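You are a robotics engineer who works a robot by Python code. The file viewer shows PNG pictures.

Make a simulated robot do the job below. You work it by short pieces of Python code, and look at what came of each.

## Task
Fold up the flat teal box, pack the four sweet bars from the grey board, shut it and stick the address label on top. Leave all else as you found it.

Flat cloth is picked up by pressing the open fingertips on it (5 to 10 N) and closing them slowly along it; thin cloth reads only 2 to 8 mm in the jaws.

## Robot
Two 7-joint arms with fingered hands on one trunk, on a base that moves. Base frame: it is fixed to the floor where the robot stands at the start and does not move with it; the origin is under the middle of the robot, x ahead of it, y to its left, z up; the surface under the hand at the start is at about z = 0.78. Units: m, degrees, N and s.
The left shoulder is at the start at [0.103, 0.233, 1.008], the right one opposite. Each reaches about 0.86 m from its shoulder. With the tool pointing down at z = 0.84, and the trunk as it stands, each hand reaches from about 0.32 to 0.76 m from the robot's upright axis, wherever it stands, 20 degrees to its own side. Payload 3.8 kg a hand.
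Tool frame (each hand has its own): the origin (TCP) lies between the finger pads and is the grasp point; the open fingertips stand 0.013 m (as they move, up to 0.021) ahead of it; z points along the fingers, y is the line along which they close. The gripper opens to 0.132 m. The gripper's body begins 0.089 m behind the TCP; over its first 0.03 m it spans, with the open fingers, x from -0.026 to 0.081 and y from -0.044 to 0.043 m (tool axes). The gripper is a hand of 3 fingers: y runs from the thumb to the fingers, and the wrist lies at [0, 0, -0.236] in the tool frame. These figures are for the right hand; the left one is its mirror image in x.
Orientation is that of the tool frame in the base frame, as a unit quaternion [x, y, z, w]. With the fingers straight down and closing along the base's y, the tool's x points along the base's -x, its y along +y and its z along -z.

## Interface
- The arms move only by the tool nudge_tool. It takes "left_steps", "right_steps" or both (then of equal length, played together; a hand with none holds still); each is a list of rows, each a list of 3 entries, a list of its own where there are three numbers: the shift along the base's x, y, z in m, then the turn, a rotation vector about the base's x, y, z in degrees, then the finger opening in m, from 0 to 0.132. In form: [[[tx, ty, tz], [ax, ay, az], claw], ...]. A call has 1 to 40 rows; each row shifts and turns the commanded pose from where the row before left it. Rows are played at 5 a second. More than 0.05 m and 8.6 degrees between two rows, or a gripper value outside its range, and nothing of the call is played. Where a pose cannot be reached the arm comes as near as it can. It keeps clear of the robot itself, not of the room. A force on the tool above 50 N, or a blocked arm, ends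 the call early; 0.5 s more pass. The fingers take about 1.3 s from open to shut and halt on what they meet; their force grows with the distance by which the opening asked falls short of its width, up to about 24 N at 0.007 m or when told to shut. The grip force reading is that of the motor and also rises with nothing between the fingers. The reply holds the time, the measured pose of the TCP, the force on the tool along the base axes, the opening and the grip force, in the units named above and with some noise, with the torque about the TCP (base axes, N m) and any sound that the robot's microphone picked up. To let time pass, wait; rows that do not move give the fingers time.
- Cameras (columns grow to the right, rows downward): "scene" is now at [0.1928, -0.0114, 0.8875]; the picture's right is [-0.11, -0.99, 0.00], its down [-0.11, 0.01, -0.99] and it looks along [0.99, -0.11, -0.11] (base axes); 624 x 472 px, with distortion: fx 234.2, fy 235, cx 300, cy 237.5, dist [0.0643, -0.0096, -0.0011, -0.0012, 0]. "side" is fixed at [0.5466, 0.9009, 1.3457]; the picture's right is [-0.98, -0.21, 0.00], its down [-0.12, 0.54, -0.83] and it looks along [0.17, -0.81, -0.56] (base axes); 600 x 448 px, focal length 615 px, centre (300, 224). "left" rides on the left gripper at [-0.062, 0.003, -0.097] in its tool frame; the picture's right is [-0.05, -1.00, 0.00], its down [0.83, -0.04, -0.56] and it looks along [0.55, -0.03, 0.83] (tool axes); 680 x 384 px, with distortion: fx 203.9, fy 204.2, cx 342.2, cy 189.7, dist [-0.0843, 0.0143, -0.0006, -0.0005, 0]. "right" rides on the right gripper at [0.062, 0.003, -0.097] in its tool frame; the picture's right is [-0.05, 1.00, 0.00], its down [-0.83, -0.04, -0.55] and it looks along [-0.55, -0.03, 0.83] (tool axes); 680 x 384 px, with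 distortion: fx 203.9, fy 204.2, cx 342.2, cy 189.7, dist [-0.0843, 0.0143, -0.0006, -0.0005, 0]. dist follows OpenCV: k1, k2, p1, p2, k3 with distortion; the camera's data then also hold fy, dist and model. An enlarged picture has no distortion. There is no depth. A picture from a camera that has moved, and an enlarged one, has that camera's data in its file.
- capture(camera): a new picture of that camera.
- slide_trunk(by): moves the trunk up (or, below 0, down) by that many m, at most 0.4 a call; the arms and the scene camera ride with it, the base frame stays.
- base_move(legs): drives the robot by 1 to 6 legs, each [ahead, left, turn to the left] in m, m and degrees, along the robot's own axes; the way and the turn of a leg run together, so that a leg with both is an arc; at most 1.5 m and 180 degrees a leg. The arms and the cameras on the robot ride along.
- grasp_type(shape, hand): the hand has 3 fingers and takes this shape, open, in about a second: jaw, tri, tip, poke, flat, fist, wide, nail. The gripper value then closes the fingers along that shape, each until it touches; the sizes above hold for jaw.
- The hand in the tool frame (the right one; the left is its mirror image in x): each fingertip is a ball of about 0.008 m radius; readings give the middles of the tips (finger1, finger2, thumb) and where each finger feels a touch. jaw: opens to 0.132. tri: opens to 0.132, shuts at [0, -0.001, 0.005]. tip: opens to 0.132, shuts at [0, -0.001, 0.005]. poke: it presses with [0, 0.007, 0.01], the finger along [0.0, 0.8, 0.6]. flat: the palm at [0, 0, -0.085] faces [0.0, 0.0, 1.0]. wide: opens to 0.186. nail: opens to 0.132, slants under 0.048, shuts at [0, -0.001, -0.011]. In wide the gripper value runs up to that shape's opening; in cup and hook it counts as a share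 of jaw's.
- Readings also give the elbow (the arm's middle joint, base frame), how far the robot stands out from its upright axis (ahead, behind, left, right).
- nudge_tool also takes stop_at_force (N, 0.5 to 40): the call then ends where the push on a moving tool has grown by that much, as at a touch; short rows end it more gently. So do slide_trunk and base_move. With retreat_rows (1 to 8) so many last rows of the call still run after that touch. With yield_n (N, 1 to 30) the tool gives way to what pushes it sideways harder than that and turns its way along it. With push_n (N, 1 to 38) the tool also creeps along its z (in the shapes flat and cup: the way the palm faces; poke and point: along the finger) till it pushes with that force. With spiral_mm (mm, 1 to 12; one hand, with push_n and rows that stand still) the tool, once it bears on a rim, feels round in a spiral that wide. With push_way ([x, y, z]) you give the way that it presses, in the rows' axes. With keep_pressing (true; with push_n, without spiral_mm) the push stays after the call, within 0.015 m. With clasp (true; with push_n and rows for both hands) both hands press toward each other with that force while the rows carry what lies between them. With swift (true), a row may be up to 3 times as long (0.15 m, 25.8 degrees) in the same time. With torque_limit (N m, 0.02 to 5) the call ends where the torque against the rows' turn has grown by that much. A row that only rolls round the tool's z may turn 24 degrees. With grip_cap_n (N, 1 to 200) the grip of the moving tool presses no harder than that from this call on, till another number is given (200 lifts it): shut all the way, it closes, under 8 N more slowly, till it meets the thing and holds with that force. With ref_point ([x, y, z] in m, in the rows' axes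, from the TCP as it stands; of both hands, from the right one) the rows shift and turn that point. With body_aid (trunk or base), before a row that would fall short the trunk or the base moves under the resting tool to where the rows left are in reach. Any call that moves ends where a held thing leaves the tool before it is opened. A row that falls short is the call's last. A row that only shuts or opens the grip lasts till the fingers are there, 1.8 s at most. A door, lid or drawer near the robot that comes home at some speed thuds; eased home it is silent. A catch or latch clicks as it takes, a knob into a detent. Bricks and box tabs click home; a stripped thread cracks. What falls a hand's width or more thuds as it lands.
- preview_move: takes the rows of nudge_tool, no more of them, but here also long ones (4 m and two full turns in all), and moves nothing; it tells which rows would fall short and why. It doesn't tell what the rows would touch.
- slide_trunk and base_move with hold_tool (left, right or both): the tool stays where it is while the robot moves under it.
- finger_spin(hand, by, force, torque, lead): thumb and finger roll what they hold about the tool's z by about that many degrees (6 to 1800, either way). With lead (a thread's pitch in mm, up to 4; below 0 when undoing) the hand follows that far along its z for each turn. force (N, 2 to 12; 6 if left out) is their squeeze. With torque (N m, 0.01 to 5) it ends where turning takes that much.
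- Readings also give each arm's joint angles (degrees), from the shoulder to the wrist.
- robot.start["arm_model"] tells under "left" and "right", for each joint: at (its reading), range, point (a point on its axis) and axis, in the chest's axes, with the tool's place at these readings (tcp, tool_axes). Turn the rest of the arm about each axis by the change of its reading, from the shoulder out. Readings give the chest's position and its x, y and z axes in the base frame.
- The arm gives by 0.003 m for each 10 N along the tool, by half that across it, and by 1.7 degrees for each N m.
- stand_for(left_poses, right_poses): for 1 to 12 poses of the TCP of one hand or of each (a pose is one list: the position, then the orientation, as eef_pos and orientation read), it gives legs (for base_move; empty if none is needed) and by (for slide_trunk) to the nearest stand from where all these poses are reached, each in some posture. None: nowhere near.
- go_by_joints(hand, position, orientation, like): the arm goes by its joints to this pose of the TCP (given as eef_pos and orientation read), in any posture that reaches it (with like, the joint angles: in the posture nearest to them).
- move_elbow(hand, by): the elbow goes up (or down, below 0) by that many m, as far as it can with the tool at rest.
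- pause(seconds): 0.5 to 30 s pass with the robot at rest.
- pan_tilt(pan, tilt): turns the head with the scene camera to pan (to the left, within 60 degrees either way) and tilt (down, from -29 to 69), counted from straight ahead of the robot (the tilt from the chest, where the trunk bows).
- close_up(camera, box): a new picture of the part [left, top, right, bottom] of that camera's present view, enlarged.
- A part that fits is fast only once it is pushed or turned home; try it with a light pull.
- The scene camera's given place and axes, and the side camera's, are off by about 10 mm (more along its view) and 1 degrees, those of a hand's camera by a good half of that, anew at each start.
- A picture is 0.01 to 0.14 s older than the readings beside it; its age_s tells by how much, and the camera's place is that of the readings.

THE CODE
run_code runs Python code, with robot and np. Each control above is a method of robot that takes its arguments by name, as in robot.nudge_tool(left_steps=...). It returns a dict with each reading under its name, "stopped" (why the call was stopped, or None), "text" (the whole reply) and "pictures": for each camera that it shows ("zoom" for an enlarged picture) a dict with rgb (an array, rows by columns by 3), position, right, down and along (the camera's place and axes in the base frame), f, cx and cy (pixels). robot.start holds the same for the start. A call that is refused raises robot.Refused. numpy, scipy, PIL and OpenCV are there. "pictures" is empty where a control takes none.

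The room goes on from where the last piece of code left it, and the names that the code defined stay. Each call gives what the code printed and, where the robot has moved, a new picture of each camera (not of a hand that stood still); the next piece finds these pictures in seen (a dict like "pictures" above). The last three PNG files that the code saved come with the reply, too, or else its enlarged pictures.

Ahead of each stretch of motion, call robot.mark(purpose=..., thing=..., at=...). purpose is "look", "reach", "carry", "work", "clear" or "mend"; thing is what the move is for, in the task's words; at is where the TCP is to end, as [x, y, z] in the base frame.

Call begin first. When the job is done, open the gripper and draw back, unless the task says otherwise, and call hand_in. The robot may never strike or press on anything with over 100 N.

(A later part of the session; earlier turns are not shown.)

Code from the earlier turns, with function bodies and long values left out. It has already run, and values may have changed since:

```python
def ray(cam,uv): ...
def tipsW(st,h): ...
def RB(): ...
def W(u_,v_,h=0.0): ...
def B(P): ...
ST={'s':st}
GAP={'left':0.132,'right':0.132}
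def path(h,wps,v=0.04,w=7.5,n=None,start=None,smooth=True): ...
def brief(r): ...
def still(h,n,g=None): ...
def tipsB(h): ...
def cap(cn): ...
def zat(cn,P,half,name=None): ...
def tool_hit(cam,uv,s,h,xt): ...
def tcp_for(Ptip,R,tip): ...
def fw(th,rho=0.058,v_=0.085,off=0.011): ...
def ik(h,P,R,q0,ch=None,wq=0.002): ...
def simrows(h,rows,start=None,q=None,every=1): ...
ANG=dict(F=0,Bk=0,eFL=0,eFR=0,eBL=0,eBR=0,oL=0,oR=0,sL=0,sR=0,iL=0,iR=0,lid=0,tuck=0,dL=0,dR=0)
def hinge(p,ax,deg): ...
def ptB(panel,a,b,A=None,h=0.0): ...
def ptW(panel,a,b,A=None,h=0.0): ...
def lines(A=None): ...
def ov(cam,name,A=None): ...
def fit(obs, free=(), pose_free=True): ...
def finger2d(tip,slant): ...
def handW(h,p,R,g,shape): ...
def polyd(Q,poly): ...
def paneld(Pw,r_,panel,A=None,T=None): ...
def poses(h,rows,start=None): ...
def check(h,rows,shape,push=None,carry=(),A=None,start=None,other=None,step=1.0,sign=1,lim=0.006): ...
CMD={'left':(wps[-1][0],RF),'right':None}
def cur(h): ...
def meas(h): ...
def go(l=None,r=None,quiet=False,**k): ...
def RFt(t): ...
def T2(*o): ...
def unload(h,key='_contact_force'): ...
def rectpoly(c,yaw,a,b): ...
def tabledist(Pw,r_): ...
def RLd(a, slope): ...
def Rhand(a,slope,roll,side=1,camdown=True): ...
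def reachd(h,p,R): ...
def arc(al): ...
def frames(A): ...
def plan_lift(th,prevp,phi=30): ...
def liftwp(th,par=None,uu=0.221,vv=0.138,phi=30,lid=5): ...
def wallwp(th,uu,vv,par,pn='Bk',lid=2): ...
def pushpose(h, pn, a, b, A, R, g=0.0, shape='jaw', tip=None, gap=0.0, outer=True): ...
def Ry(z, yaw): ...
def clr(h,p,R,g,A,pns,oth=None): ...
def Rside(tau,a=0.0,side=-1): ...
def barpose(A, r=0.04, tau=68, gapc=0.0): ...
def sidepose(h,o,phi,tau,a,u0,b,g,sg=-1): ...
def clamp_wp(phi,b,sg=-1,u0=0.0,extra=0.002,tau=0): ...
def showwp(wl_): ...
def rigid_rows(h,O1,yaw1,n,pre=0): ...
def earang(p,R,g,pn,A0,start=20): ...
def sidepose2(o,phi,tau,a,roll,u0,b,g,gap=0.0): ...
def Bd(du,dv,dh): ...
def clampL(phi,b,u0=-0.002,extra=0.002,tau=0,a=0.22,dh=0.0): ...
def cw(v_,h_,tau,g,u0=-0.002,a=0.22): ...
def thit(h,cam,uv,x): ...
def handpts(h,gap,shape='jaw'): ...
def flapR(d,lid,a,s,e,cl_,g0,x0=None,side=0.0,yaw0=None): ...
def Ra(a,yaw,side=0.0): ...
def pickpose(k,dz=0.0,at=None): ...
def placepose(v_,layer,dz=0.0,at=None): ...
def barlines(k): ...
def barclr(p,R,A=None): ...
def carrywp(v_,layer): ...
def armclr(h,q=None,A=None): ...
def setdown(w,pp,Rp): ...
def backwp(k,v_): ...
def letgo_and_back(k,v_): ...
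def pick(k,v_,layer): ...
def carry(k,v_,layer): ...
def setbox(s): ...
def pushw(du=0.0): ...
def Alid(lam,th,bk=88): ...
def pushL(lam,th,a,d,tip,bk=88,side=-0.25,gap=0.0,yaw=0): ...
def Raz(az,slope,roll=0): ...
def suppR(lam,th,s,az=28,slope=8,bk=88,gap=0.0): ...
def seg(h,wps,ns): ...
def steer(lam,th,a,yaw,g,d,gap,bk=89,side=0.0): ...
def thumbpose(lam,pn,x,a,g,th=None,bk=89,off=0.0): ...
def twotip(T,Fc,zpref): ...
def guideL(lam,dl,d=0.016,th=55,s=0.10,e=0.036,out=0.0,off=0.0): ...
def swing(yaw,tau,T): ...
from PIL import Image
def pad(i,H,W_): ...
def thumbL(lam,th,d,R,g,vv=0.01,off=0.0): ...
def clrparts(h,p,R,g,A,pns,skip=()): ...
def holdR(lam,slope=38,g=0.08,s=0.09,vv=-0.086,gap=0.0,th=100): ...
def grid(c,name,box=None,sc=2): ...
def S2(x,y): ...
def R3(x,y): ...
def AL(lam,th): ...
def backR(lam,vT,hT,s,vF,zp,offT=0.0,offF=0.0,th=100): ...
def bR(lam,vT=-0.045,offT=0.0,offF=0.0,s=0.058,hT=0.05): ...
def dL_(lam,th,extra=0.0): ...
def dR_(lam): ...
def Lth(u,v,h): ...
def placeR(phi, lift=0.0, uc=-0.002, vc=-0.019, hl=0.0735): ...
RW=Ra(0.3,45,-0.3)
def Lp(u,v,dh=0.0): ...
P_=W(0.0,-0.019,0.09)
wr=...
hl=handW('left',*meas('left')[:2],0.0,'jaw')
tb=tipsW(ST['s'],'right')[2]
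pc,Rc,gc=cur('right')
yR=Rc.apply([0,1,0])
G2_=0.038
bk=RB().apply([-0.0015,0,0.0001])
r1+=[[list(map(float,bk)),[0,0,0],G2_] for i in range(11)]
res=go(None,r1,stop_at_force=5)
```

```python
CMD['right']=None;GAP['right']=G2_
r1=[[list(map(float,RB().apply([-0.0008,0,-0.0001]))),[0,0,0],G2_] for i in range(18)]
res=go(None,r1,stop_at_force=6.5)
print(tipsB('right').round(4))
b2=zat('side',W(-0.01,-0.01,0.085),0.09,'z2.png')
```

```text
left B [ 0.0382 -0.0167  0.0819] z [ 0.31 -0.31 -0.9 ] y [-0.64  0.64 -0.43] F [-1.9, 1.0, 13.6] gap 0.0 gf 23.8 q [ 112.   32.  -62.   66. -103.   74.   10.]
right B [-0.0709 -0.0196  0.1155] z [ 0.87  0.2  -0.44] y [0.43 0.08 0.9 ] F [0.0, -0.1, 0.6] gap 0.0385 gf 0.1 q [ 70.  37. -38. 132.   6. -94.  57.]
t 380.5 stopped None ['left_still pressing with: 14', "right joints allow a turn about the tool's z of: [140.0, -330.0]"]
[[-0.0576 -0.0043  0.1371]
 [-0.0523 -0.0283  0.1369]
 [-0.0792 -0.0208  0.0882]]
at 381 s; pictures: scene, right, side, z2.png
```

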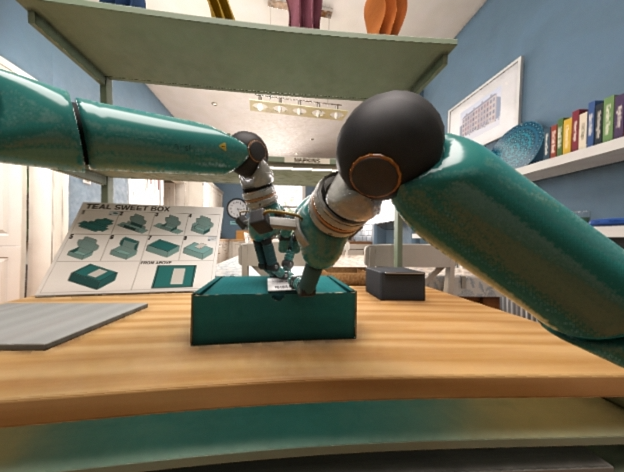

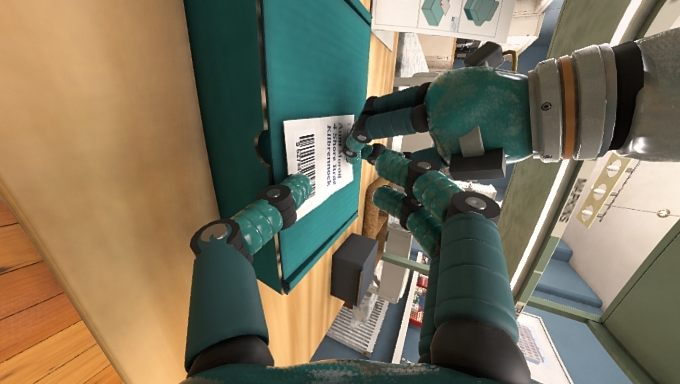

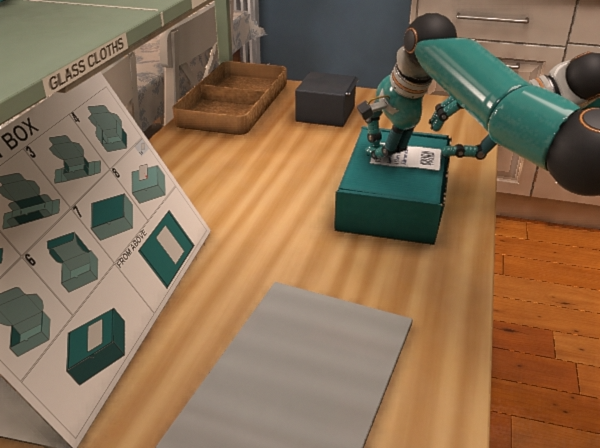

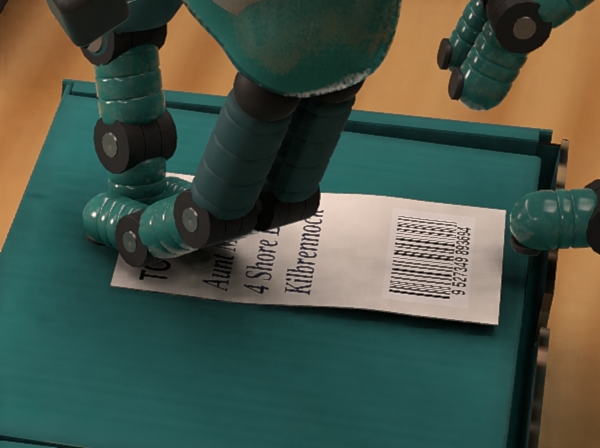

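```python
CMD['right']=None
wr=[(W(-0.080,-0.045,0.135),Raz(14,35,90),0.05),(W(-0.085,-0.13,0.16),Raz(16,47,90),0.08),(W(-0.07,-0.27,0.20),Raz(20,55,90),0.11)]
r=path('right',wr,v=0.04)
for p,R,g in poses('right',r): print(B(p).round(3),clr('right',p,R,g,ANG,['lid','F','oR'],oth=hl[:2]))
robot.mark(purpose='clear',thing='address label',at=list(map(float,wr[-1][0])))
res=go(None,r)
b2=zat('side',W(-0.01,-0.01,0.085),0.09,'z2.png');b3=zat('scene',W(-0.02,-0.02,0.075),0.08,'z3.png');cl=cap('left')
for uv in ((110,286),(498,324),(505,210)): 
    d=ray(b2,uv);o=np.array(b2['position']);t=(0.783+0.073-o[2])/d[2];print(B(o+t*d).round(4))
```

```text
[-0.078 -0.037  0.13 ] {'lid': 27, 'F': 24, 'oR': 79, 'tab': 96, 'oth': 30, 'reach': 0.302}
[-0.082 -0.063  0.142] {'lid': 39, 'F': 35, 'oR': 61, 'tab': 105, 'oth': 35, 'reach': 0.302}
[-0.085 -0.098  0.152] {'lid': 50, 'F': 45, 'oR': 48, 'tab': 112, 'oth': 58, 'reach': 0.304}
[-0.085 -0.134  0.161] {'lid': 67, 'F': 59, 'oR': 59, 'tab': 120, 'oth': 88, 'reach': 0.315}
[-0.083 -0.168  0.171] {'lid': 93, 'F': 84, 'oR': 83, 'tab': 128, 'oth': 118, 'reach': 0.324}
[-0.081 -0.202  0.181] {'lid': 125, 'F': 115, 'oR': 113, 'tab': 137, 'oth': 150, 'reach': 0.339}
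[-0.076 -0.236  0.19 ] {'lid': 158, 'F': 149, 'oR': 146, 'tab': 146, 'oth': 183, 'reach': 0.359}
[-0.07 -0.27  0.2 ] {'lid': 193, 'F': 183, 'oR': 180, 'tab': 155, 'oth': 215, 'reach': 0.383}
left B [ 0.0382 -0.0166  0.0818] z [ 0.31 -0.31 -0.9 ] y [-0.64  0.64 -0.43] F [-2.1, -0.1, 13.1] gap 0.0 gf 24.0 q [ 112.   32.  -62.   66. -103.   74.   10.]
right B [-0.0705 -0.2701  0.1994] z [ 0.54  0.2  -0.82] y [0.77 0.28 0.58] F [-0.4, -0.6, 0.0] gap 0.108 gf 0.0 q [ 67.  72.   1. 115.  76. -98.  25.]
t 382.6 stopped None ['left_still pressing with: 14', "right joints allow a turn about the tool's z of: [150.0, -200.0]"]
[0.0439 0.0193 0.073 ]
[-0.0703  0.0161  0.073 ]
[-0.0687 -0.0597  0.073 ]
at 383 s; pictures: scene, right, side, z2.png, z3.png
```

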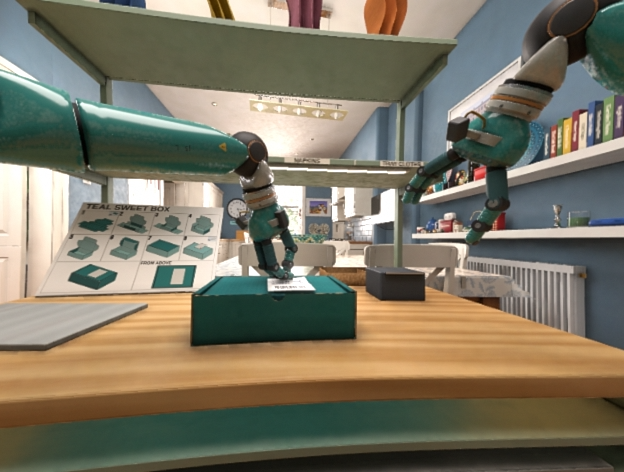

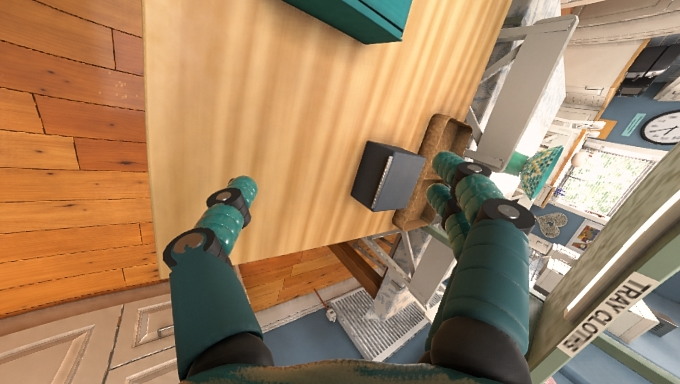

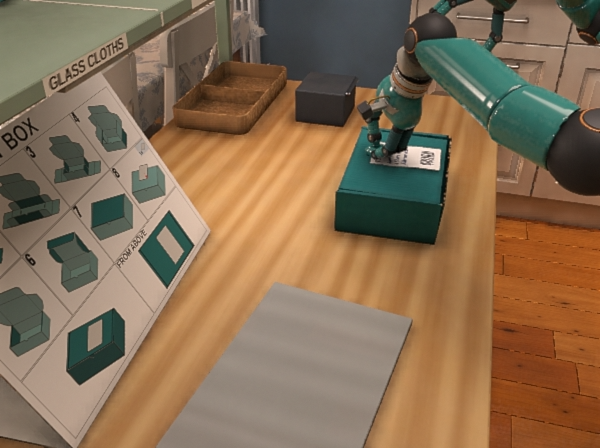

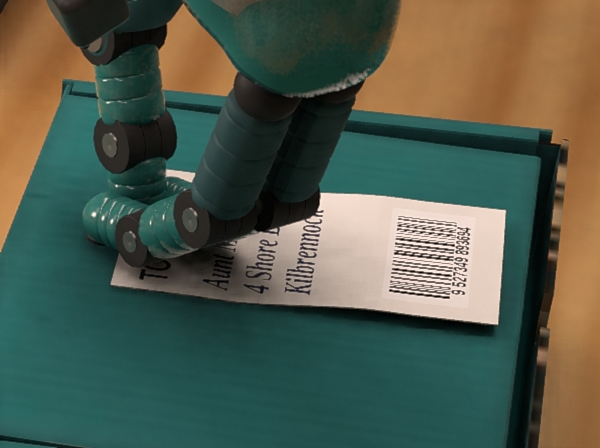

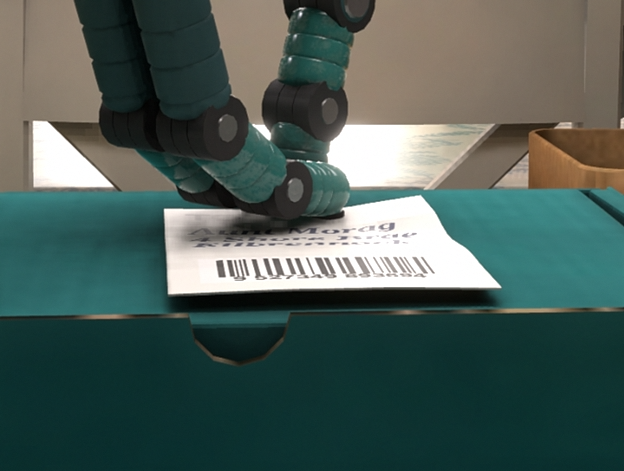

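```python
def Hc(u): return 0.0842+(u-0.038)*np.tan(np.radians(1.7))
def stroke(u,v0,v1,F=10):
    CMD['left']=None;unload('left');p0=meas('left')[0];b0=B(p0)
    wps=[(W(b0[0],b0[1],Hc(b0[0])+0.008),RW,0.0,0.012),(W(u,v0,Hc(u)+0.011),RW,0.0,0.03),(W(u,v0,Hc(u)+0.001),RW,0.0,0.008)]
    l=path('left',wps)
    robot.mark(purpose='work',thing='address label (smooth down)',at=list(map(float,W(u,v1,Hc(u)))))
    res=go(l,None,quiet=True);print('hop',len(l),B(res['left_eef_pos']).round(4),res['left_contact_force'])
    n=6;d=RB().apply([0,(v1-v0)/n,0])
    res=go(still('left',3,0.0)+[[list(map(float,d)),[0,0,0],0.0] for i in range(n)]+still('left',1,0.0),None,quiet=True,push_n=F,push_way=[0,0,-1])
    print('wipe',B(res['left_eef_pos']).round(4),res['left_contact_force'],res['stopped'],[x for x in res['text'].split('\n') if 'heard' in x or 'touch' in x])
    return res
res=stroke(0.030,-0.046,0.008)
b2=zat('side',W(-0.01,-0.01,0.085),0.09,'z2.png');b3=zat('scene',W(-0.02,-0.02,0.075),0.08,'z3.png')
```

```text
hop 4 [ 0.0292 -0.0442  0.0817] [0.8, 1.4, 4.5]
wipe [0.0288 0.0058 0.0823] [-0.6, -3.7, 9.8] None []
at 386 s; pictures: scene, left, side, z2.png, z3.png
```

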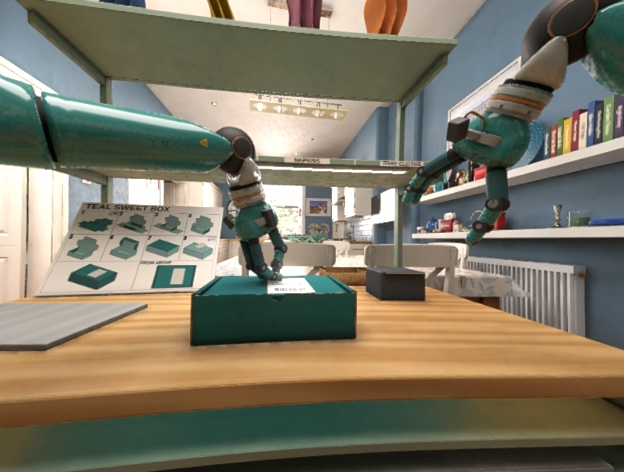

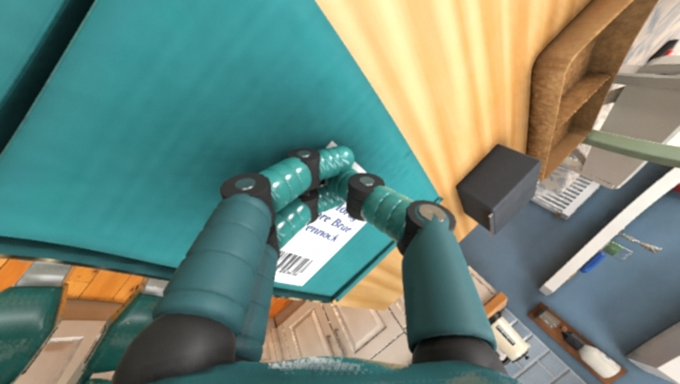

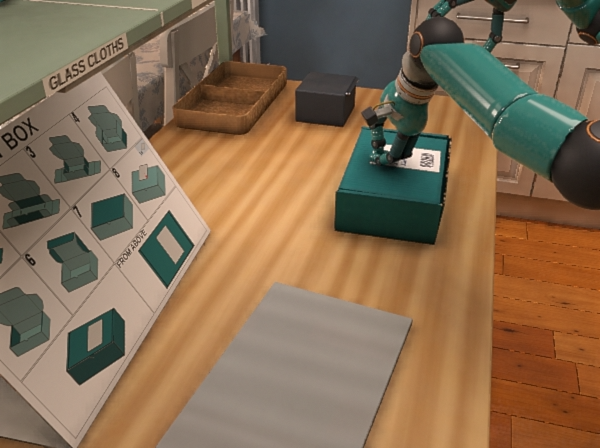

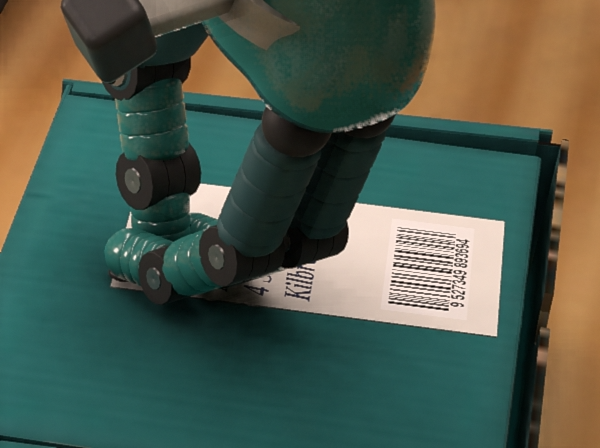

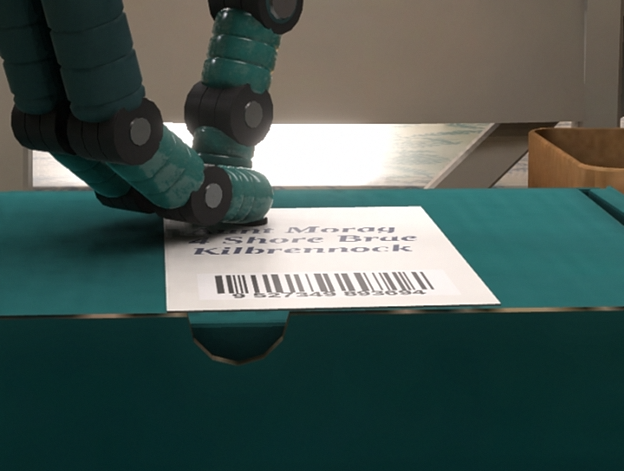

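```python
res=stroke(-0.014,-0.046,0.008,F=9)
res=stroke(-0.056,-0.047,0.007,F=9)
b2=zat('side',W(-0.01,-0.01,0.085),0.09,'z2.png');b3=zat('scene',W(-0.02,-0.02,0.075),0.08,'z3.png')
```

```text
hop 5 [-0.0149 -0.0429  0.082 ] [0.4, 0.3, 2.4]
wipe [-0.0151  0.008   0.0803] [-0.8, -3.3, 10.0] None []
hop 5 [-0.0563 -0.0443  0.0799] [-0.1, 0.4, 1.0]
wipe [-0.0576  0.0084  0.0781] [-0.8, -3.3, 10.2] None []
at 393 s; pictures: scene, left, side, z2.png, z3.png
```

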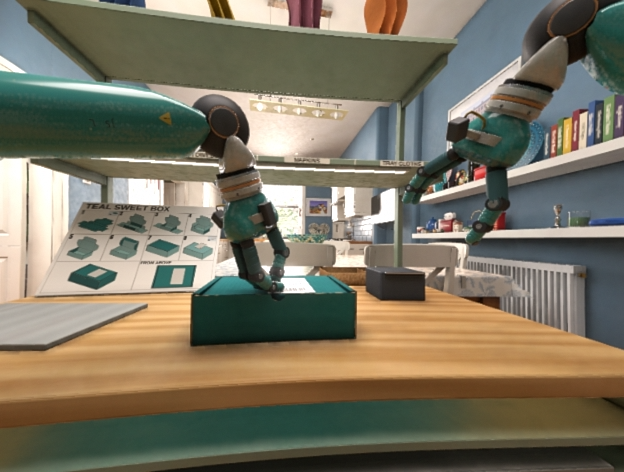

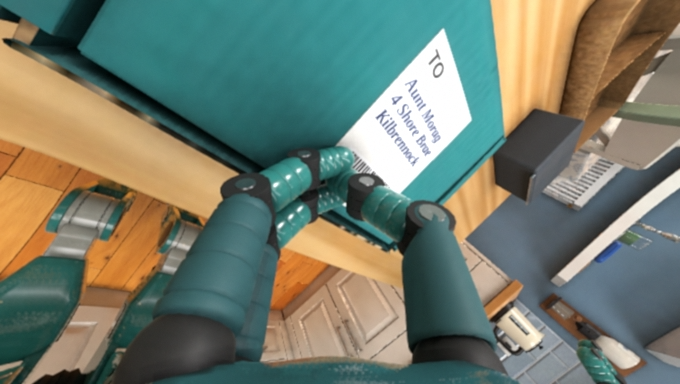

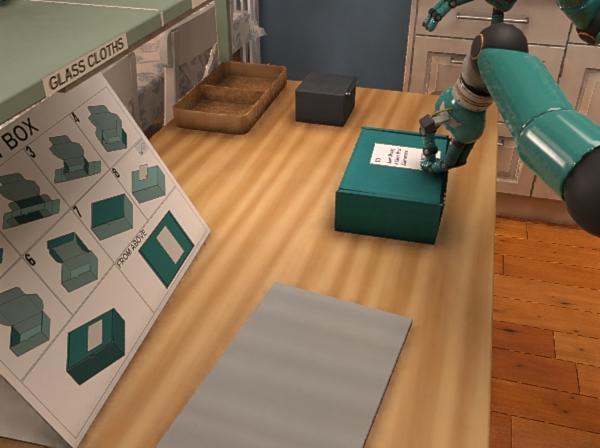

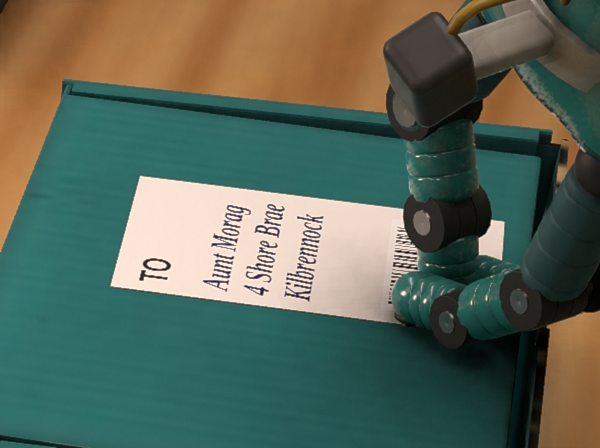

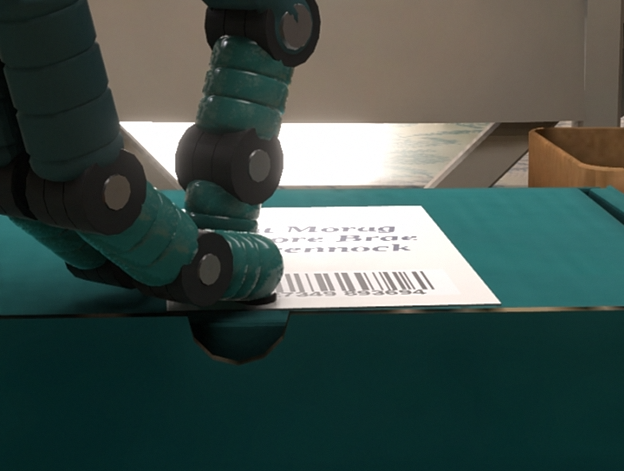

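```python
CMD['left']=None;unload('left');p0=cur('left')[0]
Rf=Ra(0.4,20,-0.2)
wl=[(p0+[0,0,0.03],RW,0.0,0.02),(W(-0.07,0.08,0.17),RW,0.05),(W(-0.085,0.23,0.21),Rf,0.11)]
l=path('left',wl,v=0.04)
for p,R,g in poses('left',l): print(B(p).round(3),round(g,3),clr('left',p,R,g,ANG,['lid','oL']))
robot.mark(purpose='clear',thing='labelled box',at=list(map(float,wl[-1][0])))
res=go(l,None)
b2=zat('side',W(0,0,0.06),0.16,'z2.png');b3=zat('scene',W(-0.04,0,0.05),0.16,'z3.png');b1=zat('left',W(0,0,0.07),0.17,'z1.png')
```

```text
[-0.057  0.008  0.092] 0.0 {'lid': 6, 'oL': 67, 'tab': 80, 'reach': 0.456}
[-0.058  0.01   0.113] 0.006 {'lid': 25, 'oL': 76, 'tab': 98, 'reach': 0.456}
[-0.062  0.034  0.139] 0.024 {'lid': 48, 'oL': 77, 'tab': 121, 'reach': 0.448}
[-0.068  0.068  0.164] 0.043 {'lid': 69, 'oL': 72, 'tab': 142, 'reach': 0.437}
[-0.072  0.098  0.178] 0.058 {'lid': 83, 'oL': 79, 'tab': 153, 'reach': 0.429}
[-0.076  0.129  0.19 ] 0.071 {'lid': 102, 'oL': 95, 'tab': 162, 'reach': 0.42}
[-0.079  0.161  0.2  ] 0.084 {'lid': 130, 'oL': 120, 'tab': 170, 'reach': 0.412}
[-0.082  0.195  0.207] 0.097 {'lid': 148, 'oL': 144, 'tab': 175, 'reach': 0.405}
[-0.085  0.23   0.21 ] 0.11 {'lid': 158, 'oL': 152, 'tab': 176, 'reach': 0.398}
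left off target by [ 3.3  2.  -1.4]
left B [-0.0817  0.232   0.2086] z [ 0.41 -0.19 -0.89] y [-0.23  0.93 -0.3 ] F [-0.1, -0.4, -0.1] gap 0.0934 gf 0.0 q [105.  79. -46. 111. -90.  87. -15.]
right B [-0.0689 -0.2701  0.1984] z [ 0.54  0.2  -0.82] y [0.77 0.27 0.58] F [-0.2, -0.4, 0.2] gap 0.1107 gf 0.2 q [ 67.  72.   1. 115.  76. -98.  25.]
t 395.3 stopped None ["left joints allow a turn about the tool's z of: [150.0, -180.0]"]
at 396 s; pictures: scene, left, side, z2.png, z3.png, z1.png
```

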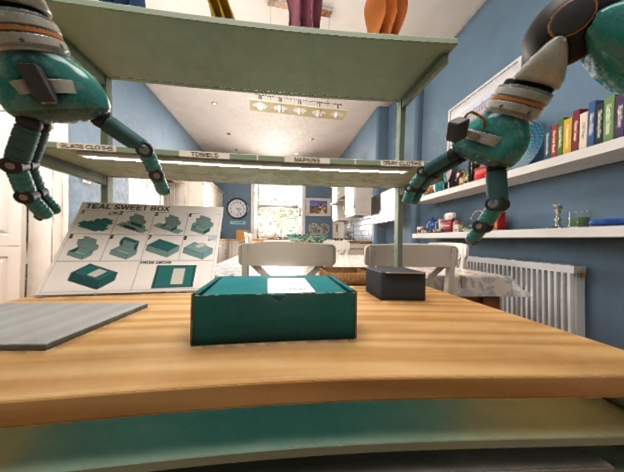

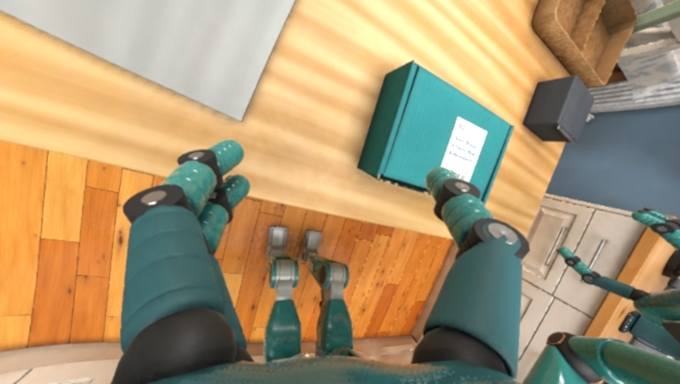

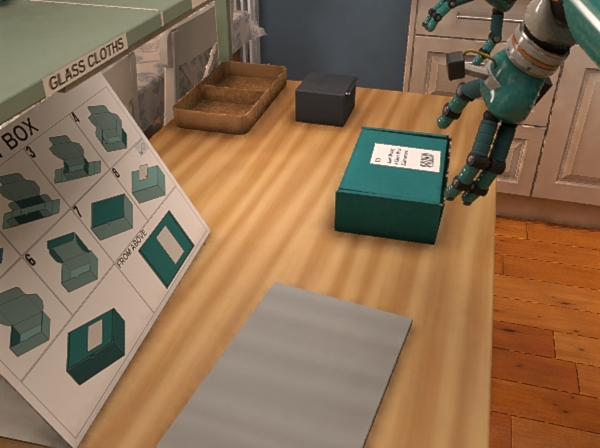

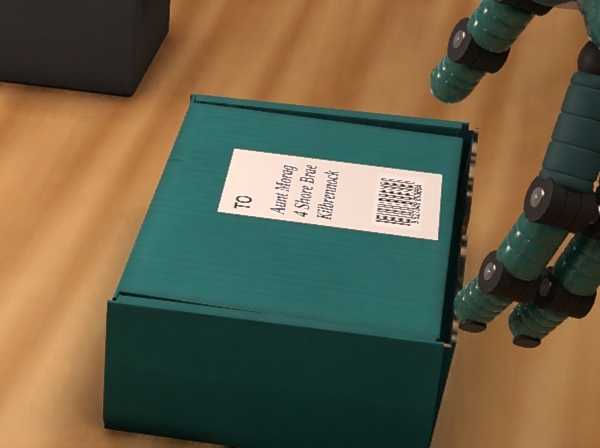

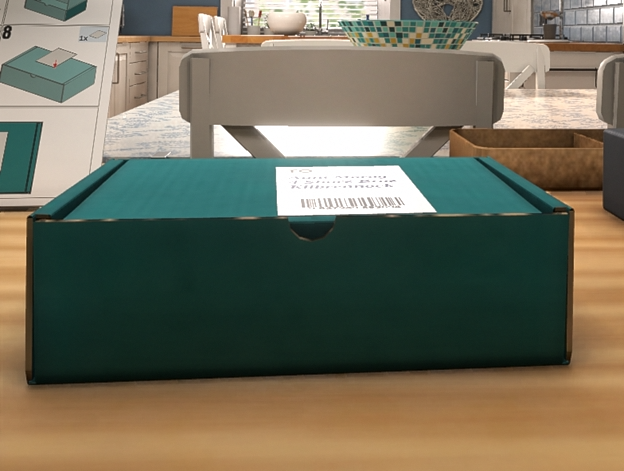

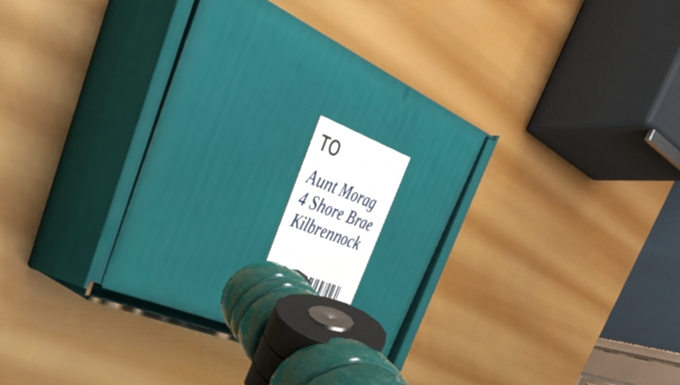

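```python
res=robot.pause(seconds=3);ST['s']=res
c=cap('side');s0=robot.start['pictures']['side']['rgb']
Image.fromarray(np.hstack([s0,c['rgb']])).save('z1.png')
b4=zat('scene',W(-0.04,0,0.05),0.16,'z3.png')
print(np.abs(b4['rgb'].astype(int)-b3['rgb'].astype(int)).mean() if b4['rgb'].shape==b3['rgb'].shape else None,res['left_finger_gap'],res['right_finger_gap'],[x for x in res['text'].split('\n') if 'heard' in x])
```

```text
1.7723145426170903 0.1059 0.1107 []
at 399 s; pictures: scene, side, z1.png, z3.png
```

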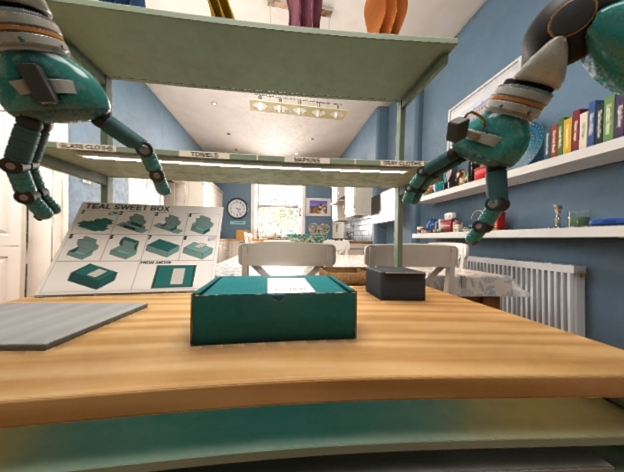

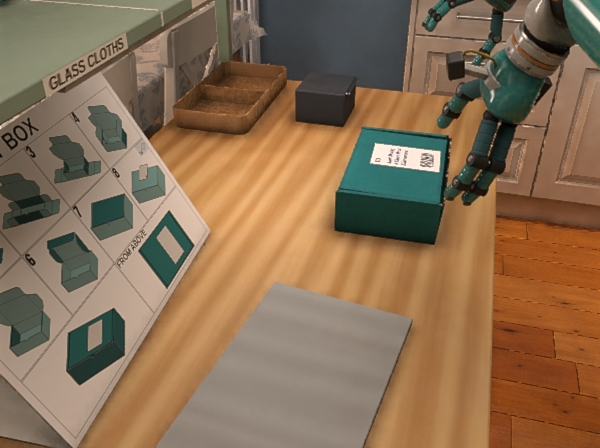

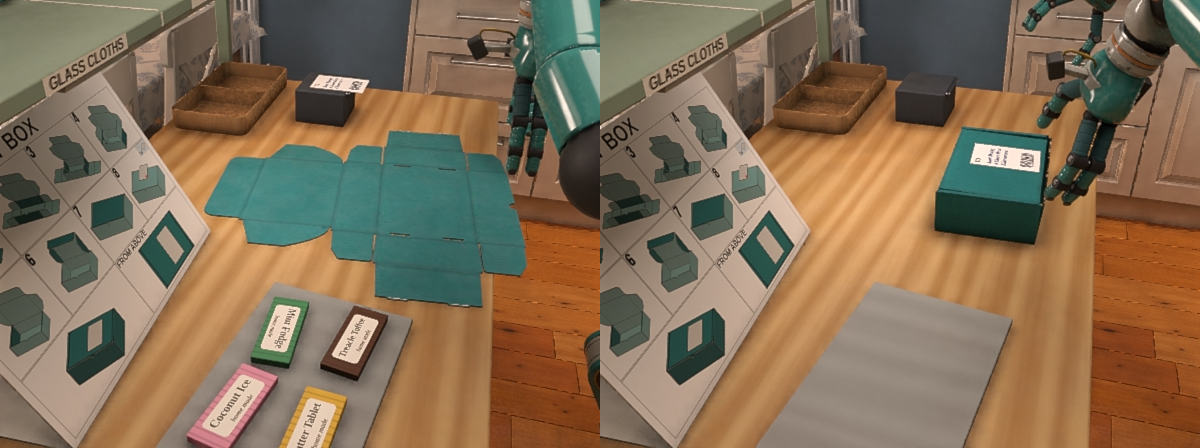

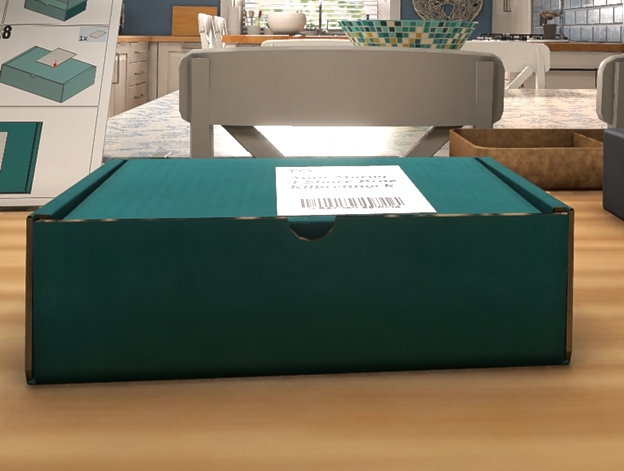

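Request:
hand_in()

```text
Handed in.
```

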